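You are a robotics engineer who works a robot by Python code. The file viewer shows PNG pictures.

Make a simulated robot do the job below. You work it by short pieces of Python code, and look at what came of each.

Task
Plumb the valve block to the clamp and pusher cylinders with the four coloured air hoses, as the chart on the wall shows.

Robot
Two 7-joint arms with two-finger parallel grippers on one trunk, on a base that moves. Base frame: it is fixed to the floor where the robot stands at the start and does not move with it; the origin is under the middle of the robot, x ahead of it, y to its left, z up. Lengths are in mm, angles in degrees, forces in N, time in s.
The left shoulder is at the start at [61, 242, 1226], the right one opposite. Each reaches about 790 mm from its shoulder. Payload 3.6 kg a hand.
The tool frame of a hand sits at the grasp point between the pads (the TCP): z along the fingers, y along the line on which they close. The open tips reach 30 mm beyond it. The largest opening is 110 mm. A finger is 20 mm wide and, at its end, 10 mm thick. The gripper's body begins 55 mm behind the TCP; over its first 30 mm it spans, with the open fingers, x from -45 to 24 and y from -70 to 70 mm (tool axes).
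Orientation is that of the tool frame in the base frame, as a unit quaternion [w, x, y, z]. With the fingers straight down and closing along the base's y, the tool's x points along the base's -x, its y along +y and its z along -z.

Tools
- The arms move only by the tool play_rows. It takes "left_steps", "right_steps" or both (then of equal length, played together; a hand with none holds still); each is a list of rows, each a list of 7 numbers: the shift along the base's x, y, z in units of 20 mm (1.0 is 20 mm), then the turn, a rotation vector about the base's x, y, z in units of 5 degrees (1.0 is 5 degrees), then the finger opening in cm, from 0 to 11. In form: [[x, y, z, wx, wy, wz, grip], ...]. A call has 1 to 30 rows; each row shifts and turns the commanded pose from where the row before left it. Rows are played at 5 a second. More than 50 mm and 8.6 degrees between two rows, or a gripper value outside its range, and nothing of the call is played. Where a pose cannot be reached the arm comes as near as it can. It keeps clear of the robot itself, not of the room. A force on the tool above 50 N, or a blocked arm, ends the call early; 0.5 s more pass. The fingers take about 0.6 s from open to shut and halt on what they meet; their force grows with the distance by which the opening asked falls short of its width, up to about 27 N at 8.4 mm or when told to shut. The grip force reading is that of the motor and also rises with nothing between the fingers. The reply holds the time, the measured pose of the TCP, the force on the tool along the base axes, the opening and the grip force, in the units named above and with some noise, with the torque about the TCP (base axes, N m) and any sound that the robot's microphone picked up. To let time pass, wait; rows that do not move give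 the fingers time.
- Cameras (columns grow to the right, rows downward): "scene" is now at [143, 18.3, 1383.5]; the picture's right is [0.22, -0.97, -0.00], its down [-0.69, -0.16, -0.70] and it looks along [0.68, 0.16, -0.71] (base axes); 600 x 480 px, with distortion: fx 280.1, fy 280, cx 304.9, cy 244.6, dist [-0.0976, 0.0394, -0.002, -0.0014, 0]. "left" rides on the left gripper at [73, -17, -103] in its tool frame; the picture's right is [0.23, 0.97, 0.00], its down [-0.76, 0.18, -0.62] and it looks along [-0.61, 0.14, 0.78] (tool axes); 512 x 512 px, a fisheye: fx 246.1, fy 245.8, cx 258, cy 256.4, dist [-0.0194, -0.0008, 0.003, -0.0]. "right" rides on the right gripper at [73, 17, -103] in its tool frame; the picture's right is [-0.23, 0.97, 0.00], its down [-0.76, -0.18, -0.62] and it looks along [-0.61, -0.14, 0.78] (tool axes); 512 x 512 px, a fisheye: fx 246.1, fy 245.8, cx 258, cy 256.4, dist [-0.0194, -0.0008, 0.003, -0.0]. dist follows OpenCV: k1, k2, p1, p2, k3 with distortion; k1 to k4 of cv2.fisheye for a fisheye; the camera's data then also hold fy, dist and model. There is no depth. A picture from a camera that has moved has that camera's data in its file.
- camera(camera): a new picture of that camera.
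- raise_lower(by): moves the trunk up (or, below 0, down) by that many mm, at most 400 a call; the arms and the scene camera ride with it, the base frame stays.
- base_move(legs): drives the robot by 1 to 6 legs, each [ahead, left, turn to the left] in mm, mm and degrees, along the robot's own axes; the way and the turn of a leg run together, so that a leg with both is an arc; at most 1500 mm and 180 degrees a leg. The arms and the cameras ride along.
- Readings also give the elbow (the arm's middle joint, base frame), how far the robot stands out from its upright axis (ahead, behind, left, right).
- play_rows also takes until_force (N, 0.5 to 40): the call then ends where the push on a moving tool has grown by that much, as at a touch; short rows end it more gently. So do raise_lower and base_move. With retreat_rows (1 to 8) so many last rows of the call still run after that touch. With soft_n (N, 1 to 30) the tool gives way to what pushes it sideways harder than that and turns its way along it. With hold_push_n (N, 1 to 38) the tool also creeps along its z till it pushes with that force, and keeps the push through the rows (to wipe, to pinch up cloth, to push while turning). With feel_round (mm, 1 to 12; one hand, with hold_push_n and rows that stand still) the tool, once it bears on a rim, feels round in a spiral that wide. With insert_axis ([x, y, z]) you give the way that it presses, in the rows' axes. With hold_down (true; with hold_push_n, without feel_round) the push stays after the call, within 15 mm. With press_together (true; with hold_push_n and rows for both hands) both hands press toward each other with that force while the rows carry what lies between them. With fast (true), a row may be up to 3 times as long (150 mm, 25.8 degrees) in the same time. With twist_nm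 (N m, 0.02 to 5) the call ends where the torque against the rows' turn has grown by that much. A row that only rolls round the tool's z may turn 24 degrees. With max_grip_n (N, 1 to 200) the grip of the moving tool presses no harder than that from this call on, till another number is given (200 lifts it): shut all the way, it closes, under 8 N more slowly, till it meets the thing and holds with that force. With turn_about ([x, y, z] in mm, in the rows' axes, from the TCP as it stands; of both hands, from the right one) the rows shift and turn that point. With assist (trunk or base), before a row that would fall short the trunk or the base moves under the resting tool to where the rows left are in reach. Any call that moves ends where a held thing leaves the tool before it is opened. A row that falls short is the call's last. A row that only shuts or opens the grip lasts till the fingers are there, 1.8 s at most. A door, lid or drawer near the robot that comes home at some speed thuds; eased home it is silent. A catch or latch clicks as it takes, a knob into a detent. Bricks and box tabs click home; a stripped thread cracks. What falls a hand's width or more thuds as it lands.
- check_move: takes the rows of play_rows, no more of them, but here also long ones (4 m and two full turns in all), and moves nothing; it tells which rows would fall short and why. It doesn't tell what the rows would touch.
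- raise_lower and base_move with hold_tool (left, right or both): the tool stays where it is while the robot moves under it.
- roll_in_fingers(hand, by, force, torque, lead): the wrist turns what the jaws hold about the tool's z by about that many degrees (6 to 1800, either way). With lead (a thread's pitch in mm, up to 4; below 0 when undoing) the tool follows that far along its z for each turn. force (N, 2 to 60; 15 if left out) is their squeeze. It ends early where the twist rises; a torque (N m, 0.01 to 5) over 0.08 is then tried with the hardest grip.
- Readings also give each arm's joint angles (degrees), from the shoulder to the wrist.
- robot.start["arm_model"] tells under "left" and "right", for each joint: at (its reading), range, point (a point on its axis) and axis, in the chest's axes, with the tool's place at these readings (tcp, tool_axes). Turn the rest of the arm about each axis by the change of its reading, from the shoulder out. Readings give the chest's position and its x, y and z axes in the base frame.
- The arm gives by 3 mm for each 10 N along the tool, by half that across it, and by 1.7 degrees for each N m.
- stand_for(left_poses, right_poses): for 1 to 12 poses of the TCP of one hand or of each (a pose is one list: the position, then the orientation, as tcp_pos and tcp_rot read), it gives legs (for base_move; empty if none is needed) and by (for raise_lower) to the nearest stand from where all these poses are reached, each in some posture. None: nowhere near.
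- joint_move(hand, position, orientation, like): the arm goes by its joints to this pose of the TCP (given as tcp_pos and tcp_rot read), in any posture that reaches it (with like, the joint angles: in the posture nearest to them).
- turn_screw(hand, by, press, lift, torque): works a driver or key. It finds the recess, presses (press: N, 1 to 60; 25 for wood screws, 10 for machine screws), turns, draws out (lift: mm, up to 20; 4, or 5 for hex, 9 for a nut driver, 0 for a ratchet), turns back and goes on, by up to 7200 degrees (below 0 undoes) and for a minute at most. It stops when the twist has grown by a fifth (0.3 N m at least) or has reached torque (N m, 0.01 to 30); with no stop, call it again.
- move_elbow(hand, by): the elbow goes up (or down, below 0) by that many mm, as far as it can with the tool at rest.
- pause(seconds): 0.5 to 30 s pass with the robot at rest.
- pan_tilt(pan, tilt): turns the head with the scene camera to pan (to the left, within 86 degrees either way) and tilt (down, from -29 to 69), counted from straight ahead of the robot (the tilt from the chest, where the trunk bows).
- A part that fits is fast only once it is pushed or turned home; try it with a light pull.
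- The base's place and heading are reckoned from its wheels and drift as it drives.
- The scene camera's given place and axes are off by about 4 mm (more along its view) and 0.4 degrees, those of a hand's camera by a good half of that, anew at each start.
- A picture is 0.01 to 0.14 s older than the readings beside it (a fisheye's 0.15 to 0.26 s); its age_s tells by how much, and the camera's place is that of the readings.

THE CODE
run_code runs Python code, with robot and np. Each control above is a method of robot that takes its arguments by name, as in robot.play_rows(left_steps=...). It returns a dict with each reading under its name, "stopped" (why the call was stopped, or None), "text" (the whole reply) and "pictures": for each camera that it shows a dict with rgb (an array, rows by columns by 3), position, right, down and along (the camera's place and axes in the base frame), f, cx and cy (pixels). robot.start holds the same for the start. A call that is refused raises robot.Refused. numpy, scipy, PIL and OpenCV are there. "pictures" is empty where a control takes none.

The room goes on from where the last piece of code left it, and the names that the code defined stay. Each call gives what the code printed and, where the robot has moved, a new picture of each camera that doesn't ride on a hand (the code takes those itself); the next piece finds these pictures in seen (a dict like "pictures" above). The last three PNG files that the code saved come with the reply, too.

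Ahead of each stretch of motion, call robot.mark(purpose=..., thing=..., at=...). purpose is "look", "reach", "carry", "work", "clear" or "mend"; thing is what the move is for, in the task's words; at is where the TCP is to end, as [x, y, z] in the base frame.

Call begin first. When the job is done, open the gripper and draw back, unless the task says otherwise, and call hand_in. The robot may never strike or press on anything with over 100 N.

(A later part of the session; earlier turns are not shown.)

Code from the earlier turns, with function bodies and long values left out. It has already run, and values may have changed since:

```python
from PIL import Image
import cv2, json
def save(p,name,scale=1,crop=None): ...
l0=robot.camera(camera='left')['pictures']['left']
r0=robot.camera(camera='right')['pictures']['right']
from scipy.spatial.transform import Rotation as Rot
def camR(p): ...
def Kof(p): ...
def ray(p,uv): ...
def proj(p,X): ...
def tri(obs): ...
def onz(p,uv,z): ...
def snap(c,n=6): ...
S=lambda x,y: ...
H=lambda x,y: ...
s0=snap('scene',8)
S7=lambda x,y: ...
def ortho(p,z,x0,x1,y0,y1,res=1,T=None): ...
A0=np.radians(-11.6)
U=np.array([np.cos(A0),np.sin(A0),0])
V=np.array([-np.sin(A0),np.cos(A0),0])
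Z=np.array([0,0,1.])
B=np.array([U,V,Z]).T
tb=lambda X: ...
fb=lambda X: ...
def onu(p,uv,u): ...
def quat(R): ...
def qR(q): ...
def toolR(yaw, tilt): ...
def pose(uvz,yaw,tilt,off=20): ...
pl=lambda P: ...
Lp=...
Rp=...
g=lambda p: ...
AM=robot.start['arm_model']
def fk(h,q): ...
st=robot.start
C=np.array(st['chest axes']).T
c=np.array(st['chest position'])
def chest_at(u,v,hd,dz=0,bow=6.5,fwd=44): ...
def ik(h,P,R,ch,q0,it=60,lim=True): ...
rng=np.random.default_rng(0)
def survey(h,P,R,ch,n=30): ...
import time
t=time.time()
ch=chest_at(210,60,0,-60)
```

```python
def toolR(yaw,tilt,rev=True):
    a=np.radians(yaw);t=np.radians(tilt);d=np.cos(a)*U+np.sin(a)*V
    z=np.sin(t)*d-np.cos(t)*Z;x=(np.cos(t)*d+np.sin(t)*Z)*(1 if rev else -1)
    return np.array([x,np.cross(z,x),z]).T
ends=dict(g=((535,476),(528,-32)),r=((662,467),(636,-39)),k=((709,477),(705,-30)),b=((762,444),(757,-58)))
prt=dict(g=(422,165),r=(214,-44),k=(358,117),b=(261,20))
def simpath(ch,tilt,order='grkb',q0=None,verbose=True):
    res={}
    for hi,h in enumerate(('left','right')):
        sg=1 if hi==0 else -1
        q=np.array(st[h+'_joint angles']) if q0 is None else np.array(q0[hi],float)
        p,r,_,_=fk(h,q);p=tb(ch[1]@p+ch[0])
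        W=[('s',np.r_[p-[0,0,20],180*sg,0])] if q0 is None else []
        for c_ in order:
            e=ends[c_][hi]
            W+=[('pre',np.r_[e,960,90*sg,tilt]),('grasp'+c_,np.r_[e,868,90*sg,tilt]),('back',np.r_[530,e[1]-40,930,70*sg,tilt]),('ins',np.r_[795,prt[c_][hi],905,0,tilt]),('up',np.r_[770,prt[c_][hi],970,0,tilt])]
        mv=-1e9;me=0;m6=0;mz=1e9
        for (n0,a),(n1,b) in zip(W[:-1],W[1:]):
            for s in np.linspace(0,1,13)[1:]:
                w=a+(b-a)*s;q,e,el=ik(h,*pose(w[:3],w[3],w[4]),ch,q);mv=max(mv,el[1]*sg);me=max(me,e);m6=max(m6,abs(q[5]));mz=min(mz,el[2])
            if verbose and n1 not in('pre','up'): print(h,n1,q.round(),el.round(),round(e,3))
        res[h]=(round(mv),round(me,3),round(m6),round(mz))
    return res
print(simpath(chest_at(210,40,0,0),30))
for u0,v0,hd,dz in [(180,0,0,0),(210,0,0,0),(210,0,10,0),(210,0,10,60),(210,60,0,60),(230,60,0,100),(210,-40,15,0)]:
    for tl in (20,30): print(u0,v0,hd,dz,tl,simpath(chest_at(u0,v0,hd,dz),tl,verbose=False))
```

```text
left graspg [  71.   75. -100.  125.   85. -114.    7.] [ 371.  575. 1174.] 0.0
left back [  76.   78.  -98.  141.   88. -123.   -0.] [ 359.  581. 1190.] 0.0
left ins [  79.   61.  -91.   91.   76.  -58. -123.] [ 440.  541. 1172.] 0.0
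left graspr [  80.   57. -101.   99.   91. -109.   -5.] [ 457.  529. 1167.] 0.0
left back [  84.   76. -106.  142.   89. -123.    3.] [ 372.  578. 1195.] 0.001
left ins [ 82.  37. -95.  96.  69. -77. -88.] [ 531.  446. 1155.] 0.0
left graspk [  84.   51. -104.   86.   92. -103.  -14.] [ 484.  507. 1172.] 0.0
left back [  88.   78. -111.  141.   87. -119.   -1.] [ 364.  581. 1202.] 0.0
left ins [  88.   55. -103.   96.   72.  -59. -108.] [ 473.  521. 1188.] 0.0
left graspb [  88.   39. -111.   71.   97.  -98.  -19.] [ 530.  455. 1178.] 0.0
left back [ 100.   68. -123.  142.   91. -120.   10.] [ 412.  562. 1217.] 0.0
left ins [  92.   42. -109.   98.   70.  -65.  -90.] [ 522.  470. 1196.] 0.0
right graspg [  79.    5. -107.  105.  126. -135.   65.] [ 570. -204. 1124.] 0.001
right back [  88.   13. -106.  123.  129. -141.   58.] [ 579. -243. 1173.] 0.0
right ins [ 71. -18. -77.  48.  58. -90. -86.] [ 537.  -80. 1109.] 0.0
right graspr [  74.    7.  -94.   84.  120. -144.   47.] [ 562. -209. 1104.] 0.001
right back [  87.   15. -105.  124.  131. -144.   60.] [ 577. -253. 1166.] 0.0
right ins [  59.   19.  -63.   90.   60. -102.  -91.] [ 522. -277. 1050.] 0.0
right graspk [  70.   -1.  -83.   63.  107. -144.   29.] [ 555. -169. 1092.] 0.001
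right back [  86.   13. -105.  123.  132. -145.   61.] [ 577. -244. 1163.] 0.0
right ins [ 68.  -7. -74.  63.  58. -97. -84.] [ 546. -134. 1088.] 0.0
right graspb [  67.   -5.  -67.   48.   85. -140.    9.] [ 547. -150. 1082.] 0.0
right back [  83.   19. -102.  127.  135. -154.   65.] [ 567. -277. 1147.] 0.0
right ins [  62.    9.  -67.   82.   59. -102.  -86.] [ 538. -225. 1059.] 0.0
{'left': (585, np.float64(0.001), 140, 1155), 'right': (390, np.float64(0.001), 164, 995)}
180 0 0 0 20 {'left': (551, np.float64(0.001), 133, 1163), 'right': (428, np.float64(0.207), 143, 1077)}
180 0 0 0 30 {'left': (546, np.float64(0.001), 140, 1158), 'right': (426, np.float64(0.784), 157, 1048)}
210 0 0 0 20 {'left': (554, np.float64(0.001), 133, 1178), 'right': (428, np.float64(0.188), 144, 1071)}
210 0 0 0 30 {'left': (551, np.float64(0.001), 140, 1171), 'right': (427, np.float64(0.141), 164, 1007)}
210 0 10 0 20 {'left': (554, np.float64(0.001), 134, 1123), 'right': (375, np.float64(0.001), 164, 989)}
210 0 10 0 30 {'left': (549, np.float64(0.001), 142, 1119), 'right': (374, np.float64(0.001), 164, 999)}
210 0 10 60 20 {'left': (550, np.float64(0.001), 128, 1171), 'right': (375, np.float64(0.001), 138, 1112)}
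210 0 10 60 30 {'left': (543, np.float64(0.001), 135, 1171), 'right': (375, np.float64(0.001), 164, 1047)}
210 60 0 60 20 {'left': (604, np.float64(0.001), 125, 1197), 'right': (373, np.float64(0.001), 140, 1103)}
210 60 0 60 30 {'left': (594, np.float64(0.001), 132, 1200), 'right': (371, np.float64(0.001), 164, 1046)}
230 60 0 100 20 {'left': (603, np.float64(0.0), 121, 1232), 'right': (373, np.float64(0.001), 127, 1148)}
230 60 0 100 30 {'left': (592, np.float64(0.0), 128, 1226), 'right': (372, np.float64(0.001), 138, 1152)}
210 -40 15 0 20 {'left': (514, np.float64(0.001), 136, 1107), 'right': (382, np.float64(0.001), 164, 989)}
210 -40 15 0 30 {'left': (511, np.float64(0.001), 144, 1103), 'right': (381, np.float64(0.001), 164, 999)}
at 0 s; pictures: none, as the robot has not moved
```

```python
qL0=[20,0,0,110,60,-120,-50];qR0=[70,5,-90,100,110,-120,50]
print(simpath(chest_at(230,60,0,100),25,q0=(qL0,qR0)))
for u0,v0,hd,dz in [(210,30,0,100),(230,60,0,100),(250,60,0,140),(250,30,0,140),(250,30,8,120),(230,0,8,100),(250,60,0,170),(250,100,0,140)]:
    for tl in (20,30): print(u0,v0,hd,dz,tl,simpath(chest_at(u0,v0,hd,dz,4,28),tl,q0=(qL0,qR0),verbose=False))
```

```text
left graspg [  -8.   27.   -2.  115.   46. -128.  -36.] [ 250.  441. 1048.] 0.001
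left back [ -12.   29.   -4.  133.   53. -137.  -43.] [ 235.  451. 1056.] 0.0
left ins [  32.   39.  -29.   83.   60.  -79. -139.] [ 425.  488. 1111.] 0.0
left graspr [  21.   34.  -24.   91.   56. -124.  -28.] [ 386.  464. 1074.] 0.001
left back [  -6.   47.  -19.  133.   64. -135.  -23.] [ 273.  523. 1105.] 0.0
left ins [  44.   23.  -53.   85.   51.  -90. -107.] [ 487.  403. 1101.] 0.0
left graspk [  32.   34.  -32.   79.   56. -117.  -33.] [ 431.  462. 1094.] 0.001
left back [  -2.   56.  -26.  133.   65. -127.  -19.] [ 291.  554. 1139.] 0.0
left ins [  39.   39.  -44.   87.   58.  -79. -124.] [ 447.  484. 1122.] 0.0
left graspb [  44.   27.  -40.   63.   55. -112.  -34.] [ 486.  426. 1112.] 0.001
left back [   5.   53.  -35.  133.   69. -136.   -9.] [ 313.  542. 1125.] 0.0
left ins [  45.   31.  -55.   87.   55.  -85. -109.] [ 481.  442. 1117.] 0.0
right graspg [  62.   12. -105.  101.  100. -127.   53.] [ 544. -220. 1141.] 0.001
right back [  70.   21. -108.  120.  103. -134.   47.] [ 559. -265. 1182.] 0.0
right ins [ 68. -18. -92.  38.  63. -74. -90.] [ 546.  -58. 1188.] 0.001
right graspr [  62.   11.  -94.   82.   94. -124.   30.] [ 548. -212. 1145.] 0.001
right back [  68.   22. -107.  121.  103. -136.   47.] [ 553. -275. 1177.] 0.001
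right ins [ 68.  23. -91.  82.  62. -76. -87.] [ 556. -276. 1183.] 0.0
right graspk [  66.    3.  -95.   61.   92. -114.   13.] [ 562. -170. 1165.] 0.001
right back [  72.   19. -111.  120.  102. -131.   46.] [ 566. -259. 1193.] 0.0
right ins [ 69.  -6. -94.  55.  65. -77. -85.] [ 566. -120. 1184.] 0.0
right graspb [  67.    0.  -91.   46.   87. -108.   -3.] [ 564. -154. 1171.] 0.001
right back [  70.   26. -109.  124.  100. -133.   44.] [ 553. -291. 1188.] 0.0
right ins [ 70.  12. -94.  74.  64. -78. -83.] [ 570. -220. 1184.] 0.0
{'left': (554, np.float64(0.001), 160, 1022), 'right': (302, np.float64(0.001), 136, 1141)}
210 30 0 100 20 {'left': (500, np.float64(0.001), 158, 1034), 'right': (293, np.float64(0.692), 128, 1142)}
210 30 0 100 30 {'left': (525, np.float64(0.001), 154, 1039), 'right': (295, np.float64(0.228), 164, 1082)}
230 60 0 100 20 {'left': (525, np.float64(0.001), 161, 1018), 'right': (305, np.float64(0.026), 129, 1141)}
230 60 0 100 30 {'left': (552, np.float64(0.001), 159, 1027), 'right': (300, np.float64(0.001), 141, 1147)}
250 60 0 140 20 {'left': (542, np.float64(0.001), 142, 1086), 'right': (308, np.float64(0.031), 131, 1158)}
250 60 0 140 30 {'left': (547, np.float64(0.001), 144, 1082), 'right': (291, np.float64(0.001), 133, 1165)}
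250 30 0 140 20 {'left': (520, np.float64(0.001), 137, 1094), 'right': (311, np.float64(0.132), 131, 1158)}
250 30 0 140 30 {'left': (531, np.float64(0.001), 138, 1094), 'right': (304, np.float64(0.687), 164, 1101)}
250 30 8 120 20 {'left': (496, np.float64(0.001), 148, 1058), 'right': (309, np.float64(0.001), 126, 1150)}
250 30 8 120 30 {'left': (512, np.float64(0.001), 145, 1056), 'right': (312, np.float64(0.001), 137, 1156)}
230 0 8 100 20 {'left': (461, np.float64(0.001), 151, 1043), 'right': (309, np.float64(0.043), 128, 1142)}
230 0 8 100 30 {'left': (491, np.float64(0.001), 148, 1047), 'right': (317, np.float64(0.002), 164, 1079)}
250 60 0 170 20 {'left': (521, np.float64(0.001), 132, 1109), 'right': (308, np.float64(0.069), 131, 1167)}
250 60 0 170 30 {'left': (533, np.float64(0.001), 134, 1110), 'right': (292, np.float64(0.071), 164, 1085)}
250 100 0 140 20 {'left': (565, np.float64(0.001), 149, 1071), 'right': (288, np.float64(0.001), 126, 1162)}
250 100 0 140 30 {'left': (569, np.float64(0.001), 152, 1069), 'right': (279, np.float64(0.001), 133, 1165)}
at 0 s; pictures: none, as the robot has not moved
```

```python
l0=snap('left',6);r0=snap('right',6)
save(g(s0),'a.png',6,(120,0,320,210));save(g(s0),'b.png',6,(430,130,600,320))
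def totool(h,X,s=None):
    s=s or st;return (np.array(X)-np.array(s[h+'_tcp_pos']))@qR(s[h+'_tcp_rot'])
for n,o in dict(screw1=[(s0,S(306,455)),(l0,H(218,577))],screw2=[(s0,S(208,447)),(l0,H(361,609))],corner=[(s0,S(357,497)),(l0,H(190,530))],cornerT=[(s0,S(343,395)),(l0,H(143,642))],tip=[(s0,S(428,808)),(l0,H(322,373))]).items():
    X,e=tri(o);print(n,totool('left',X),e)
```

```text
screw1 [ 19.24 -49.12 -59.9 ] [array([ 0.2, -0.5]), array([ 0.7, -1.1])]
screw2 [ 18.28 -26.91 -59.46] [array([ 0.1, -0.1]), array([ 0.2, -0.3])]
corner [ 18.52 -59.02 -51.53] [array([ 0.1, -0.3]), array([ 0.4, -0.6])]
cornerT [ 16.46 -57.35 -71.97] [array([ 0.2, -1.4]), array([ 1.3, -3.1])]
tip [  5.69 -65.98  37.6 ] [array([-0.5,  0.4]), array([-0.8,  0.7])]
at 0 s; pictures: a.png, b.png
```

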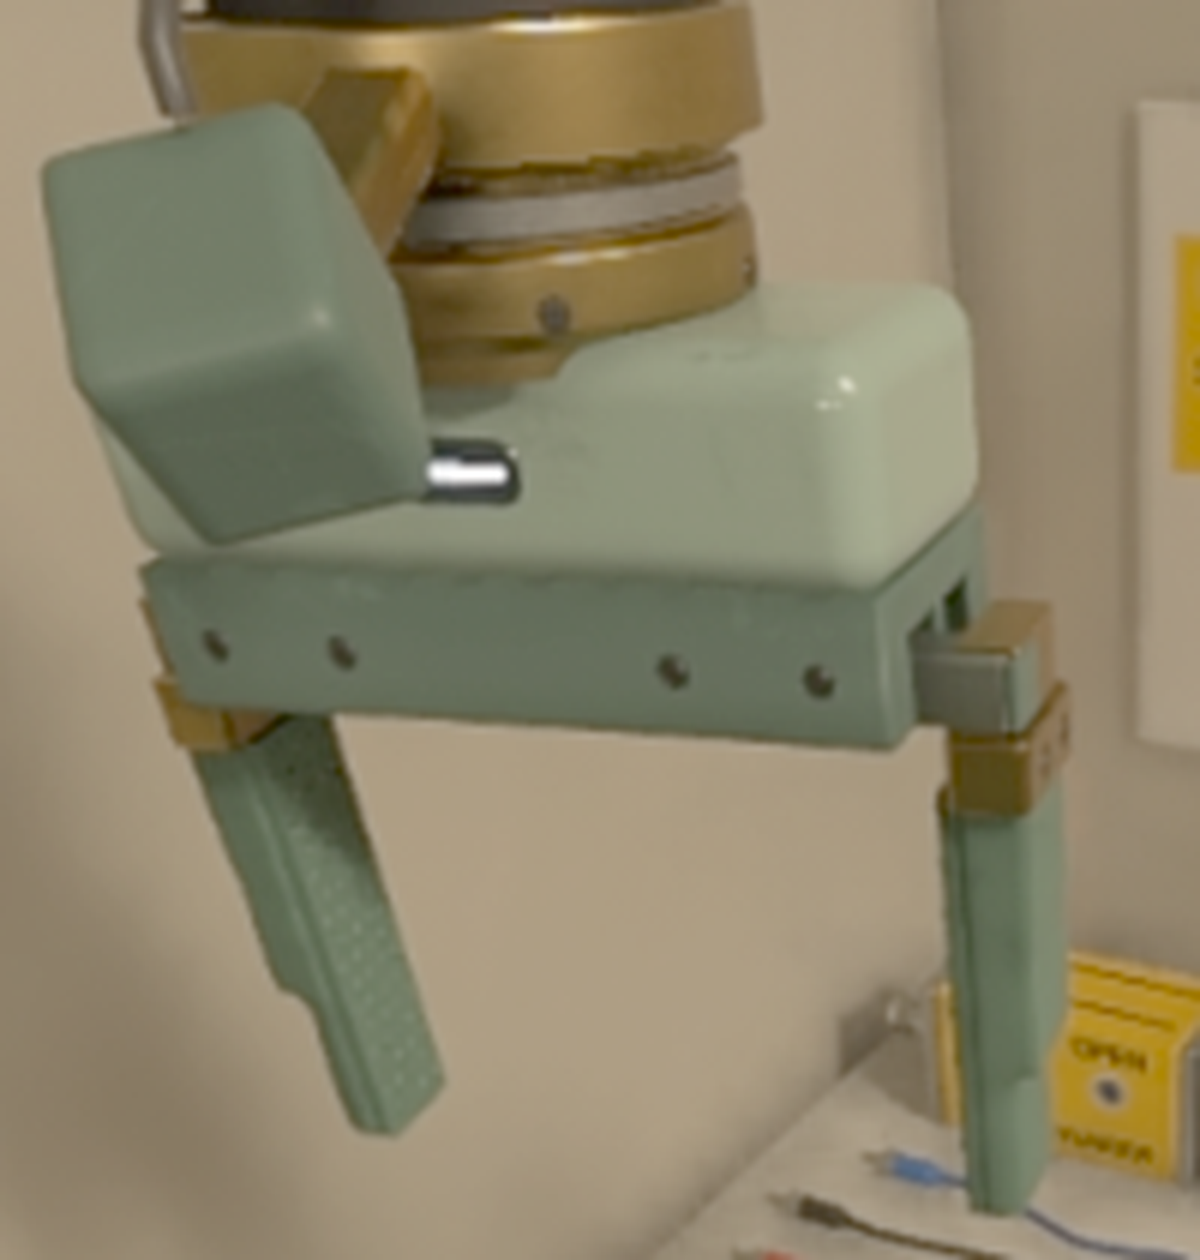

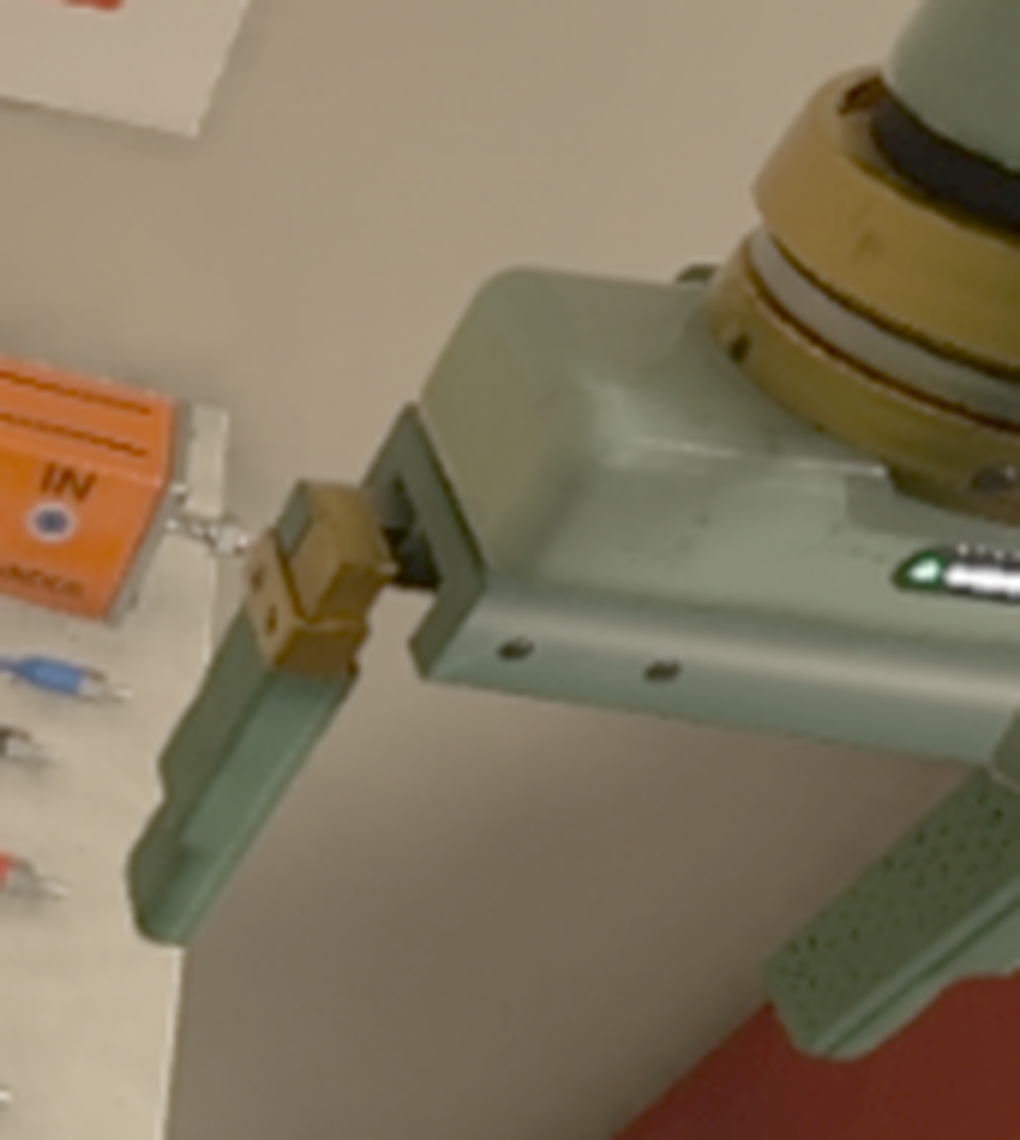

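```python
def toolR(yaw,tilt,rev=True,roll=0):
    a=np.radians(yaw);t=np.radians(tilt);d=np.cos(a)*U+np.sin(a)*V
    z=np.sin(t)*d-np.cos(t)*Z;x=(np.cos(t)*d+np.sin(t)*Z)*(1 if rev else -1)
    return Rot.from_rotvec(d*np.radians(roll)).as_matrix()@np.array([x,np.cross(z,x),z]).T   # roll>0: hand leans to the right of the heading
def pose(uvz,yaw,tilt,rev=True,roll=0,off=20):
    R=toolR(yaw,tilt,rev,roll);return fb(uvz)-R[:,2]*off,R
def longrows(P0,Ps,grip=3):
    rows=[]
    for P in Ps:
        rows.append([float(x) for x in np.r_[(P[0]-P0[0])/20,np.degrees(Rot.from_matrix(P[1]@P0[1].T).as_rotvec())/5,grip]]);P0=P
    return rows
cur=lambda h,s=None:(np.array((s or st)[h+'_tcp_pos']),qR((s or st)[h+'_tcp_rot']))
def virt(ch,P):
    C=np.array(st['chest axes']).T;c=np.array(st['chest position']);M=C@ch[1].T
    return c+M@(P[0]-ch[0]),M@P[1]
print(robot.check_move(right_steps=[[0,0,0,0,0,3,3]]*10)['text'])
for ch in (chest_at(215,30,8,100,4,30),chest_at(215,-40,15,60,5,35)):
  for hi,h in enumerate(('left','right')):
    sg=1-2*hi
    for c_ in 'bg':
        e=ends[c_][hi]
        Ps=[pose((*e,1000),90*sg,25),pose((*e,868),90*sg,25),pose((700,e[1],950),50*sg,25),pose((795,prt[c_][hi],905),0,25,roll=0 if hi==0 else 20)]
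        print(h,c_,robot.check_move(**{h+'_steps':longrows(cur(h),[virt(ch,P) for P in Ps])})['text'])
```

```text
every row is in reach
left b every row is in reach
left g every row is in reach
right b every row is in reach
right g every row is in reach
left b left hand would fall short: row 2 (row 2: the arm is stretched; short by 44.0 mm and 0.0 degrees; another posture of the arm reaches the last pose; with assist the robot looks for a place from which the rows are in reach)
left g every row is in reach
right b every row is in reach
right g every row is in reach
at 0 s; pictures: scene
```

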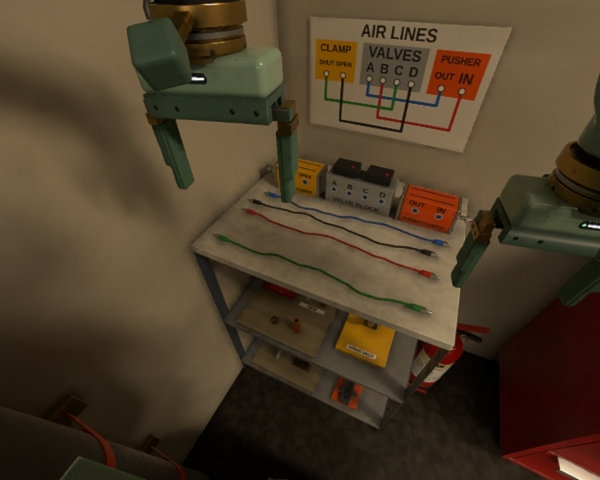

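```python
def wrist(P): return tb(P[0]-190*P[1][:,2])
def worst(sh,w):
    d=np.linalg.norm(w-sh);a=(313**2-290**2+d*d)/(2*d);r=np.sqrt(max(313**2-a*a,0));n=(w-sh)/d
    return d,sh[1]+a*n[1]+r*np.sqrt(1-n[1]**2)
for tl in (25,35):
  LP=[pose((762,444,868),78,tl,roll=-6),pose((709,477,868),90,tl),pose((662,467,868),90,tl),pose((535,476,868),90,tl),pose((580,420,980),90,tl),pose((795,422,905),0,tl,roll=20),pose((795,214,905),0,tl)]
  RP=[pose((757,-58,868),-75,tl,roll=6),pose((705,-30,868),-90,tl),pose((795,165,905),0,tl,roll=20),pose((795,117,905),0,tl,roll=10)]
  out=[]
  for u0 in (200,220):
    for v0 in range(-120,61,20):
        for hd in range(0,31,4):
            for dz in (-40,0,40,80):
                ch=chest_at(u0,v0,hd,dz,6.5-dz*.03,44-dz*.2)
                sl=tb(ch[0]+ch[1]@[19.4,241.7,0]);sr=tb(ch[0]+ch[1]@[19.4,-241.7,0])
                a=np.array([worst(sl,wrist(P)) for P in LP]);b=np.array([worst(sr,wrist(P)) for P in RP])
                if max(a[:,0].max(),b[:,0].max())<585: out.append((a[:,1].max().round(),u0,v0,hd,dz,a[:,0].max().round(),b[:,0].max().round(),*a[:,1].round()))
  out=np.array(sorted(out))
  for dz in (-40,0,40,80): print(tl);print(out[out[:,4]==dz][:3].astype(int))
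```

```text
25
[[ 437  200 -120   16  -40  584  579  319  336  383  437  427  350  327]
 [ 437  220 -120   20  -40  583  550  323  339  384  437  427  352  328]
 [ 441  220 -120   16  -40  567  566  346  360  396  441  433  368  342]]
25
[[ 434  220 -120   16    0  585  581  318  334  380  434  428  350  328]
 [ 453  220 -100   16    0  577  566  341  358  400  453  445  370  341]
 [ 456  220 -100   12    0  562  582  362  376  410  456  450  385  353]]
25
[[479 220 -60  16  40 584 556 349 370 417 479 472 385 346]
 [484 220 -60  12  40 569 572 373 392 429 484 478 401 360]
 [496 200 -40  12  40 581 572 365 388 433 496 486 400 354]]
25
[[506 220 -20  12  80 582 567 374 398 442 506 500 410 360]
 [511 220 -20   8  80 567 582 396 417 453 511 506 426 374]
 [521 200   0   8  80 580 584 387 412 455 521 512 423 366]]
35
[[ 433  200 -120   16  -40  573  580  323  335  378  433  422  375  347]
 [ 434  220 -120   20  -40  571  552  326  337  379  434  423  376  348]
 [ 438  220 -120   16  -40  556  568  345  356  390  438  429  389  360]]
35
[[ 442  220 -100   20    0  584  556  315  329  379  442  432  377  347]
 [ 448  220 -100   16    0  568  571  340  353  392  448  439  392  359]
 [ 460  200  -80   16    0  580  570  333  348  395  460  448  395  357]]
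35
[[454 220 -80  16  40 584 578 325 340 389 454 447 390 355]
 [471 220 -60  16  40 578 565 344 361 406 471 462 408 366]
 [477 220 -60  12  40 563 580 366 381 418 477 469 421 377]]
35
[[495 220 -20  12  80 579 579 363 382 427 495 487 432 378]
 [509 220   0  12  80 576 568 378 399 441 509 499 447 387]
 [515 220   0   8  80 561 582 399 418 453 515 505 460 398]]
at 0 s; pictures: none, as the robot has not moved
```

```python
def seqposes(c_,hi,tl):
    sg=1-2*hi;e=ends[c_][hi];y=(78 if c_=='b' else 90)*sg;ro=-6*sg if c_=='b' else 0
    rr={'g':20,'k':12,'b':0,'r':0}[c_]
    Ps=[pose((e[0]-20,e[1],980),y,tl,roll=ro),pose((*e,868),y,tl,roll=ro)]
    Ps+=[pose((570,e[1]-30,990),90*sg,tl)] if c_ in 'rk' else [pose((e[0]-20,e[1],930),y,tl)]
    Ps+=[pose((730,prt[c_][hi],930),0,tl,roll=rr),pose((795,prt[c_][hi],905),0,tl,roll=rr),pose((770,prt[c_][hi],970),0,tl,roll=rr)]
    return Ps
for tl in (25,32):
  for a in ((215,-100,11.6,0),(215,-80,14,30)):
    ch=chest_at(*a,6.5-a[3]*.03,44-a[3]*.2)
    kw={h+'_steps':longrows(cur(h),[virt(ch,P) for c_ in 'bgrk' for P in seqposes(c_,hi,tl)]) for hi,h in enumerate(('left','right'))}
    for c_ in ('bg','rk'):
        kw={h+'_steps':longrows(cur(h),[virt(ch,P) for cc in c_ for P in seqposes(cc,hi,tl)]) for hi,h in enumerate(('left','right'))}
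        print(tl,a,c_,robot.check_move(**kw)['text'])
```

```text
25 (215, -100, 11.6, 0) bg every row is in reach
25 (215, -100, 11.6, 0) rk every row is in reach
25 (215, -80, 14, 30) bg every row is in reach
25 (215, -80, 14, 30) rk every row is in reach
32 (215, -100, 11.6, 0) bg every row is in reach
32 (215, -100, 11.6, 0) rk every row is in reach
32 (215, -80, 14, 30) bg every row is in reach
32 (215, -80, 14, 30) rk every row is in reach
at 0 s; pictures: scene
```

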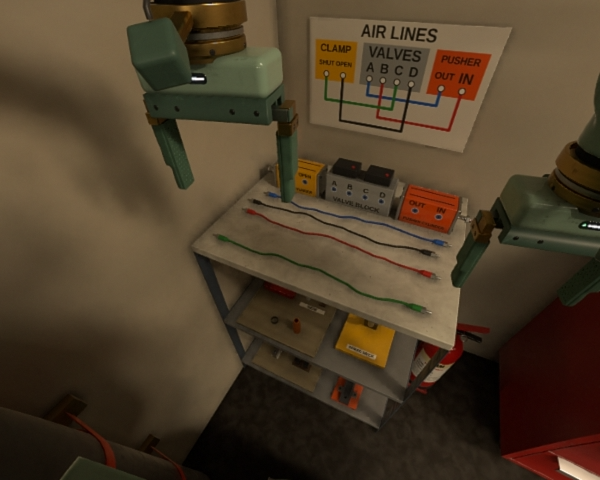

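```python
def rep(r,full=False):
    global last
    last=r
    if full: print(r['text']);return
    print('t',r['time'],'stopped:',r['stopped'],{k:v for k,v in r.items() if k not in st and k!='taken'})
    for h in ('left','right'):
        P,R=cur(h,r);print(' ',h,'pt',tb(P+R[:,2]*20),'F',tb(r[h+'_force']),'w',r[h+'_grip_width'],'gf',r[h+'_grip_force'],'elb',tb(r[h+'_elbow']).round(),'q',np.round(r[h+'_joint angles']))
robot.mark(purpose='reach',thing='blue air hose',at=[573,16,1240])
rep(robot.base_move(legs=[[192,-142,0]]),True)
s1=snap('scene',8);l1=snap('left');r1=snap('right')
save(g(s1),'s.png',2.5);save(l1,'l.png',2);save(r1,'r.png',2)
```

```text
time: 3.2
left_tcp_pos: [575.0, 13.3, 1240.0]
left_tcp_rot: [-0.001, 0.002, 1.0, 0.0]
left_force: [-0.5, 0.1, -0.5]
left_ft_torque: [0.0, -0.02, -0.02]
left_grip_width: 110.0
left_grip_force: 0.0
left_joint angles: [137.5, 39.5, -100.3, 111.0, 163.6, -115.9, 108.6]
left_elbow: [455.4, 273.8, 1392.1]
right_tcp_pos: [571.3, -306.0, 1155.0]
right_tcp_rot: [0.0, 0.002, 1.0, 0.0]
right_force: [0.2, -0.5, 0.2]
right_ft_torque: [-0.01, 0.03, 0.02]
right_grip_width: 110.1
right_grip_force: 0.1
right_joint angles: [121.7, 43.6, -95.1, 120.7, 148.2, -111.5, 112.8]
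right_elbow: [474.1, -579.3, 1328.2]
trunk travel left (down, up): [-341.0, 422.0]
robot x, y, heading: [193.0, -142.9, -0.4]
stands out: [436.0, 314.0, 484.0, 500.0]
chest position: [234.8, -143.6, 1228.4]
chest axes: [[0.9935, -0.0041, -0.1138], [0.0042, 1.0, 0.0003], [0.1138, -0.0007, 0.9935]]
head pan, tilt: [12.9, 45.4]
at 3 s; pictures: scene, s.png, l.png, r.png
```

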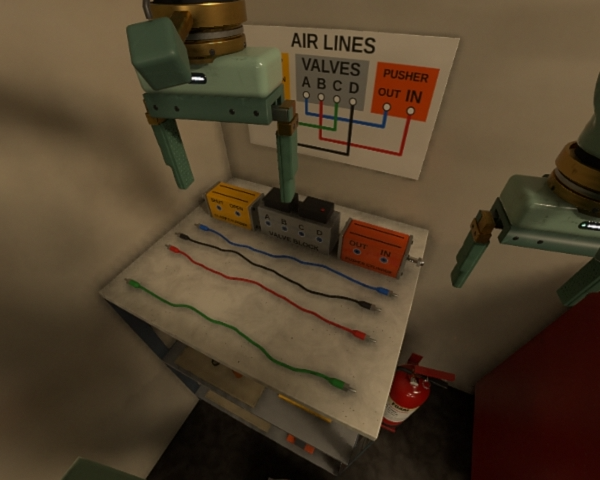

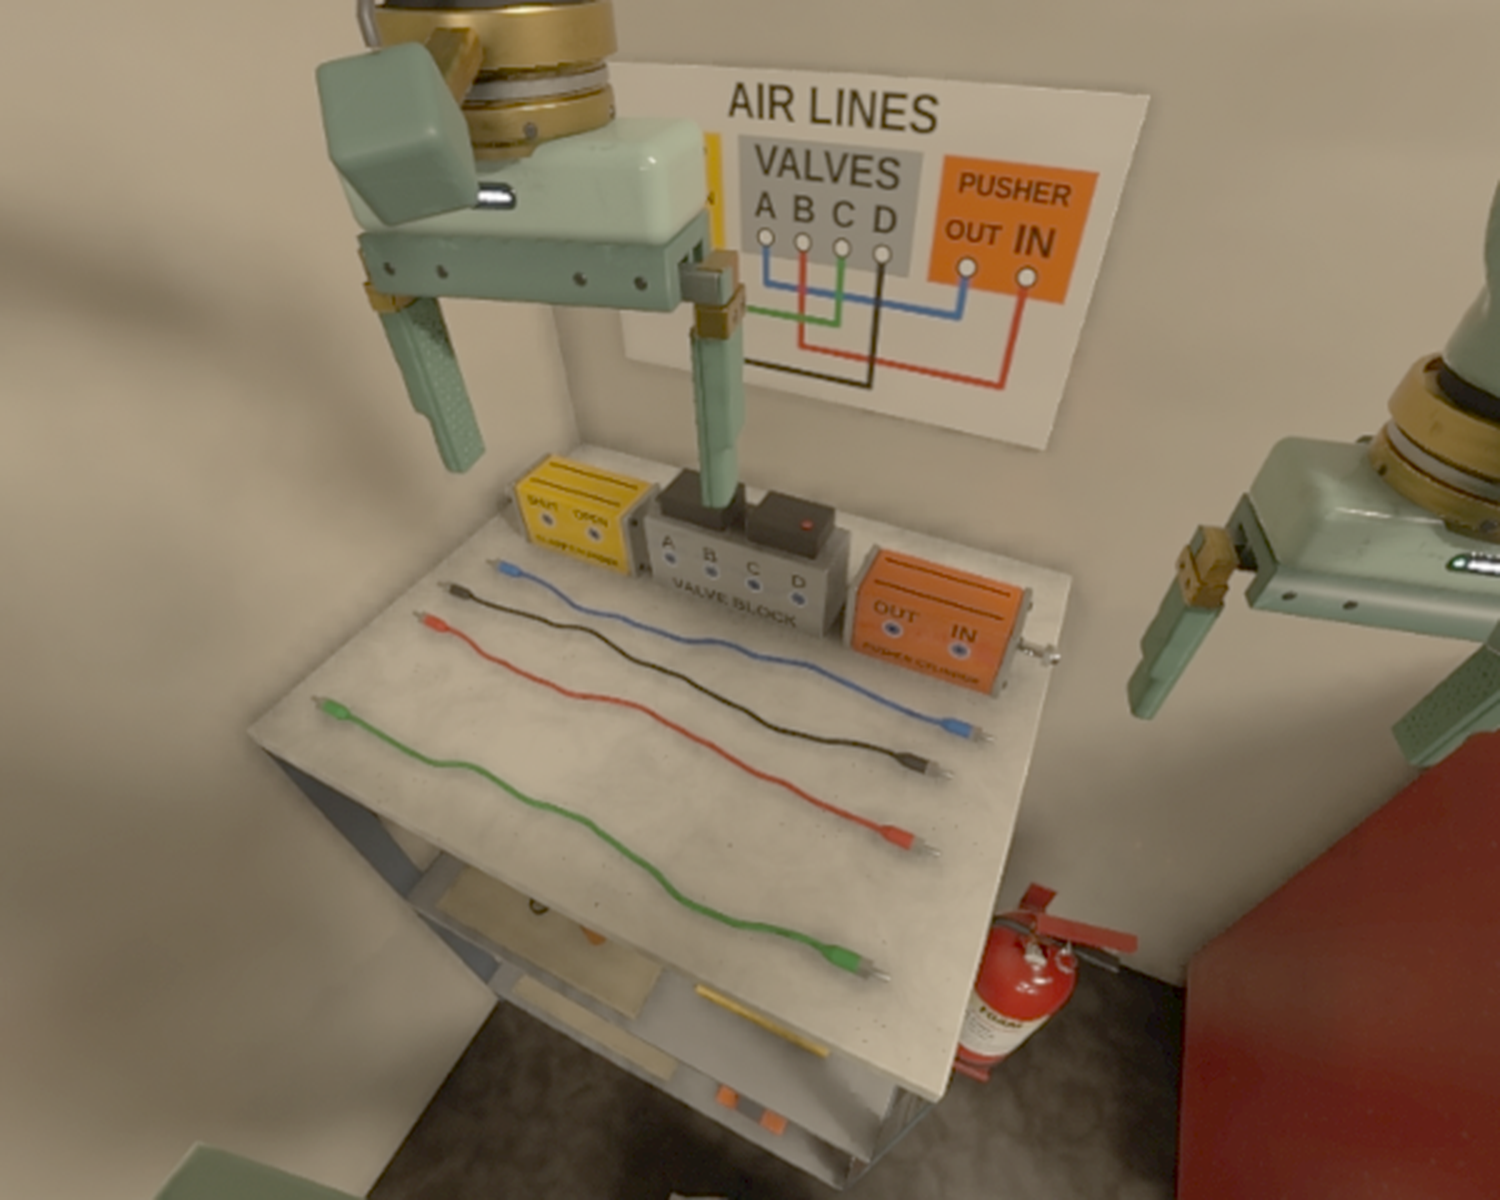

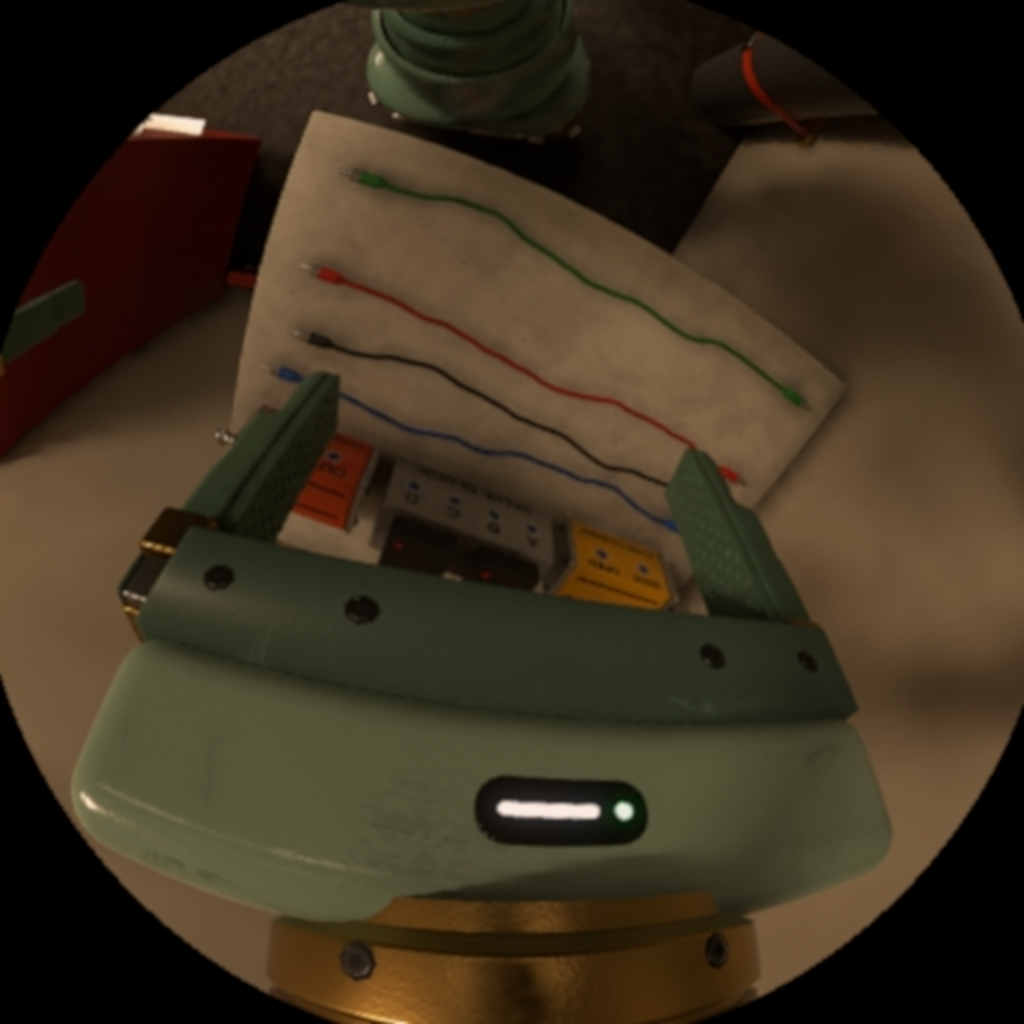

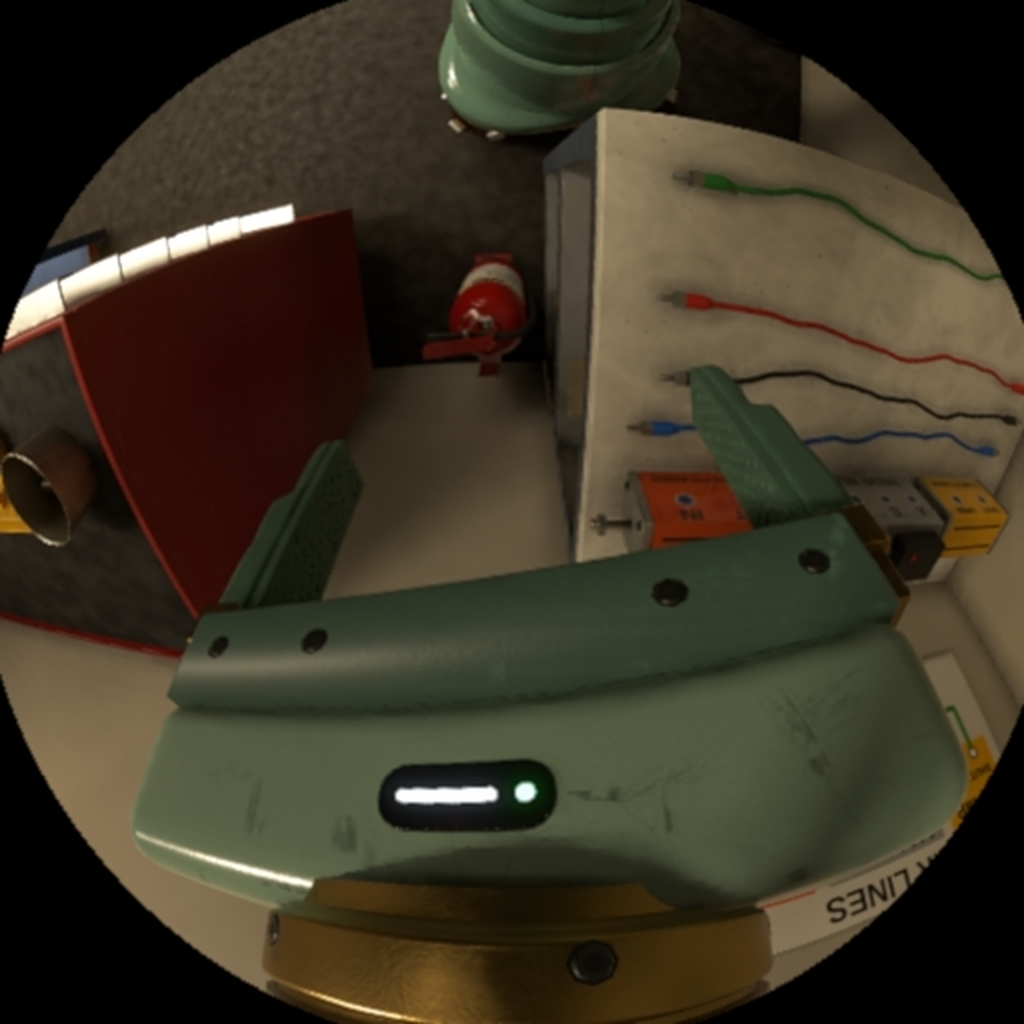

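```python
from PIL import ImageDraw
def crop(p,c,half=20,sc=10,gam=0.6,marks=None,lines=None):
    x0,y0=int(round(c[0]))-half,int(round(c[1]))-half
    a=p.get('rgbf',p['rgb']).astype(np.float32)
    M=np.array([[sc,0,-(x0-.5)*sc-.5],[0,sc,-(y0-.5)*sc-.5]])
    b=cv2.warpAffine(a,M,(int(2*half*sc),int(2*half*sc)),flags=cv2.INTER_CUBIC)
    im=Image.fromarray((255*(np.clip(b,0,255)/255)**gam).astype(np.uint8));d=ImageDraw.Draw(im)
    T=lambda q:(M@np.r_[q,1])
    for x in range(x0,x0+2*half):
        if x%10==0: X=T((x,0))[0];d.line([X,0,X,6],fill='yellow');d.text((X+2,4),str(x),fill='yellow')
    for y in range(y0,y0+2*half):
        if y%10==0: Y=T((0,y))[1];d.line([0,Y,6,Y],fill='yellow');d.text((8,Y-5),str(y),fill='yellow')
    for q in (marks if marks is not None else []):
        X,Y=T(q);d.line([X-4,Y,X+4,Y],fill='magenta');d.line([X,Y-4,X,Y+4],fill='magenta')
    for L in (lines or []): d.line([tuple(T(q)) for q in L],fill='cyan')
    return im
def mont(ims,name,cols=4):
    w=max(i.width for i in ims);h=max(i.height for i in ims);cols=min(cols,len(ims));M=Image.new('RGB',(w*cols,h*((len(ims)+cols-1)//cols)))
    for i,im in enumerate(ims): M.paste(im,(w*(i%cols),h*(i//cols)))
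    M.save(name)
def portc(p,c,rad=4):
    a=p['rgbf'];c=np.array(c,float)
    bl=a[...,2]/(a.sum(2)+10);yy,xx=np.mgrid[:a.shape[0],:a.shape[1]]
    for i in range(6):
        m=(xx-c[0])**2+(yy-c[1])**2<rad**2;w=np.clip(bl-0.28,0,0.08)*m
        if w.sum()==0: return c
        c=np.array([(w*xx).sum(),(w*yy).sum()])/w.sum()
    return c
S25=lambda x,y:((x+.5)/2.5-.5,(y+.5)/2.5-.5)
PO=dict(SHUT=[(s1,S25(547,519)),(l1,H(642,569)),(r1,H(957,498))],OPEN=[(s1,S25(594,534)),(l1,H(601,554))],A=[(s1,S25(670,557)),(l1,H(532,529))],B=[(s1,S25(711,571)),(l1,H(494,515))],C=[(s1,S25(754,584)),(l1,H(454,501))],D=[(s1,S25(798,598)),(l1,H(414,485))],OUT=[(s1,S25(892,629)),(l1,H(334,456))],IN=[(s1,S25(959,650)),(r1,H(684,499))])
ims=[]
for n in PO:
    PO[n]=[(p,portc(p,c,3.5)) for p,c in PO[n]];X,e=tri(PO[n]);print(n,tb(X),e)
for n,o in dict(gR=[(s1,S25(846,959)),(l1,H(370,179)),(r1,H(714,182))],rR=[(s1,S25(900,837)),(l1,H(328,275)),(r1,H(696,301))],kR=[(s1,S25(915,763)),(l1,H(318,340))],bR=[(s1,S25(958,728)),(l1,H(288,374)),(r1,H(662,428))],
  gL=[(s1,S25(334,709)),(l1,H(796,398))],rL=[(s1,S25(434,623)),(l1,H(731,475))],kL=[(s1,S25(459,592)),(r1,H(1010,420))],bL=[(s1,S25(508,569)),(r1,H(988,451))],cR=[(s1,S25(944,1092)),(l1,H(313,111)),(r1,H(606,109))],cL=[(s1,S25(247,731)),(l1,H(848,386))],ptop=[(s1,S25(1012,634)),(r1,H(652,522))]).items():
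    X,e=tri(o);print(n,tb(X),e)
mont([crop(r1,H(705,181),24,12),crop(r1,H(690,300),24,12),crop(r1,H(655,428),24,12),crop(s1,S25(855,962),24,12),crop(s1,S25(905,840),24,12),crop(r1,H(670,510),24,12)],'m.png',3)
```

```text
SHUT [872.34 474.66 843.04] [array([0.3, 1.7]), array([0.2, 0.3]), array([0.5, 1.3])]
OPEN [845.13 380.18 876.61] [array([-0.2,  0.1]), array([-0.2,  0.1])]
A [840.34 276.73 881.75] [array([-0.3,  0.2]), array([-0.3,  0.2])]
B [841.02 226.56 879.33] [array([-0.2,  0.1]), array([-0.2,  0.1])]
C [839.24 174.72 881.77] [array([-0.1,  0.1]), array([-0.1,  0.1])]
D [839.4  123.49 879.32] [array([-0.4,  0.3]), array([-0.4,  0.3])]
OUT [836.21  23.29 882.28] [array([-0.2,  0.2]), array([-0.3,  0.2])]
IN [795.29 -44.55 928.97] [array([-0. , -1.1]), array([-0.5, -1.2])]
gR [531.21 -34.12 869.92] [array([-2.9, -3.5]), array([-0.8, -1.2]), array([-3. , -1.2])]
rR [635.49 -41.8  871.48] [array([-2.5, -2.6]), array([-0.8, -1.4]), array([-2.4, -0.5])]
kR [723.42 -38.67 841.17] [array([-0.2,  0.1]), array([-0.2,  0.1])]
bR [758.33 -58.41 869.92] [array([-2.6, -2. ]), array([-1. , -1.2]), array([-2.1, -0.4])]
gL [545.81 501.41 838.15] [array([-1.3, -0.1]), array([-1.1, -0.1])]
rL [683.59 497.02 832.07] [array([-0.9, -0. ]), array([-0.8,  0. ])]
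kL [708.38 460.79 877.08] [array([ 0.1, -1.3]), array([-0.4, -1.2])]
bL [758.84 434.53 877.85] [array([ 0.1, -1.1]), array([-0.3, -1.1])]
cR [ 479.01 -119.45  863.54] [array([-4.3, -4.1]), array([-0.9, -1.2]), array([-3.7, -0.8])]
cL [489.24 563.76 835.74] [array([-1.6, -0.3]), array([-1.2, -0.3])]
ptop [789.87 -82.38 967.5 ] [array([-0. , -0.1]), array([-0. , -0.1])]
at 3 s; pictures: m.png
```

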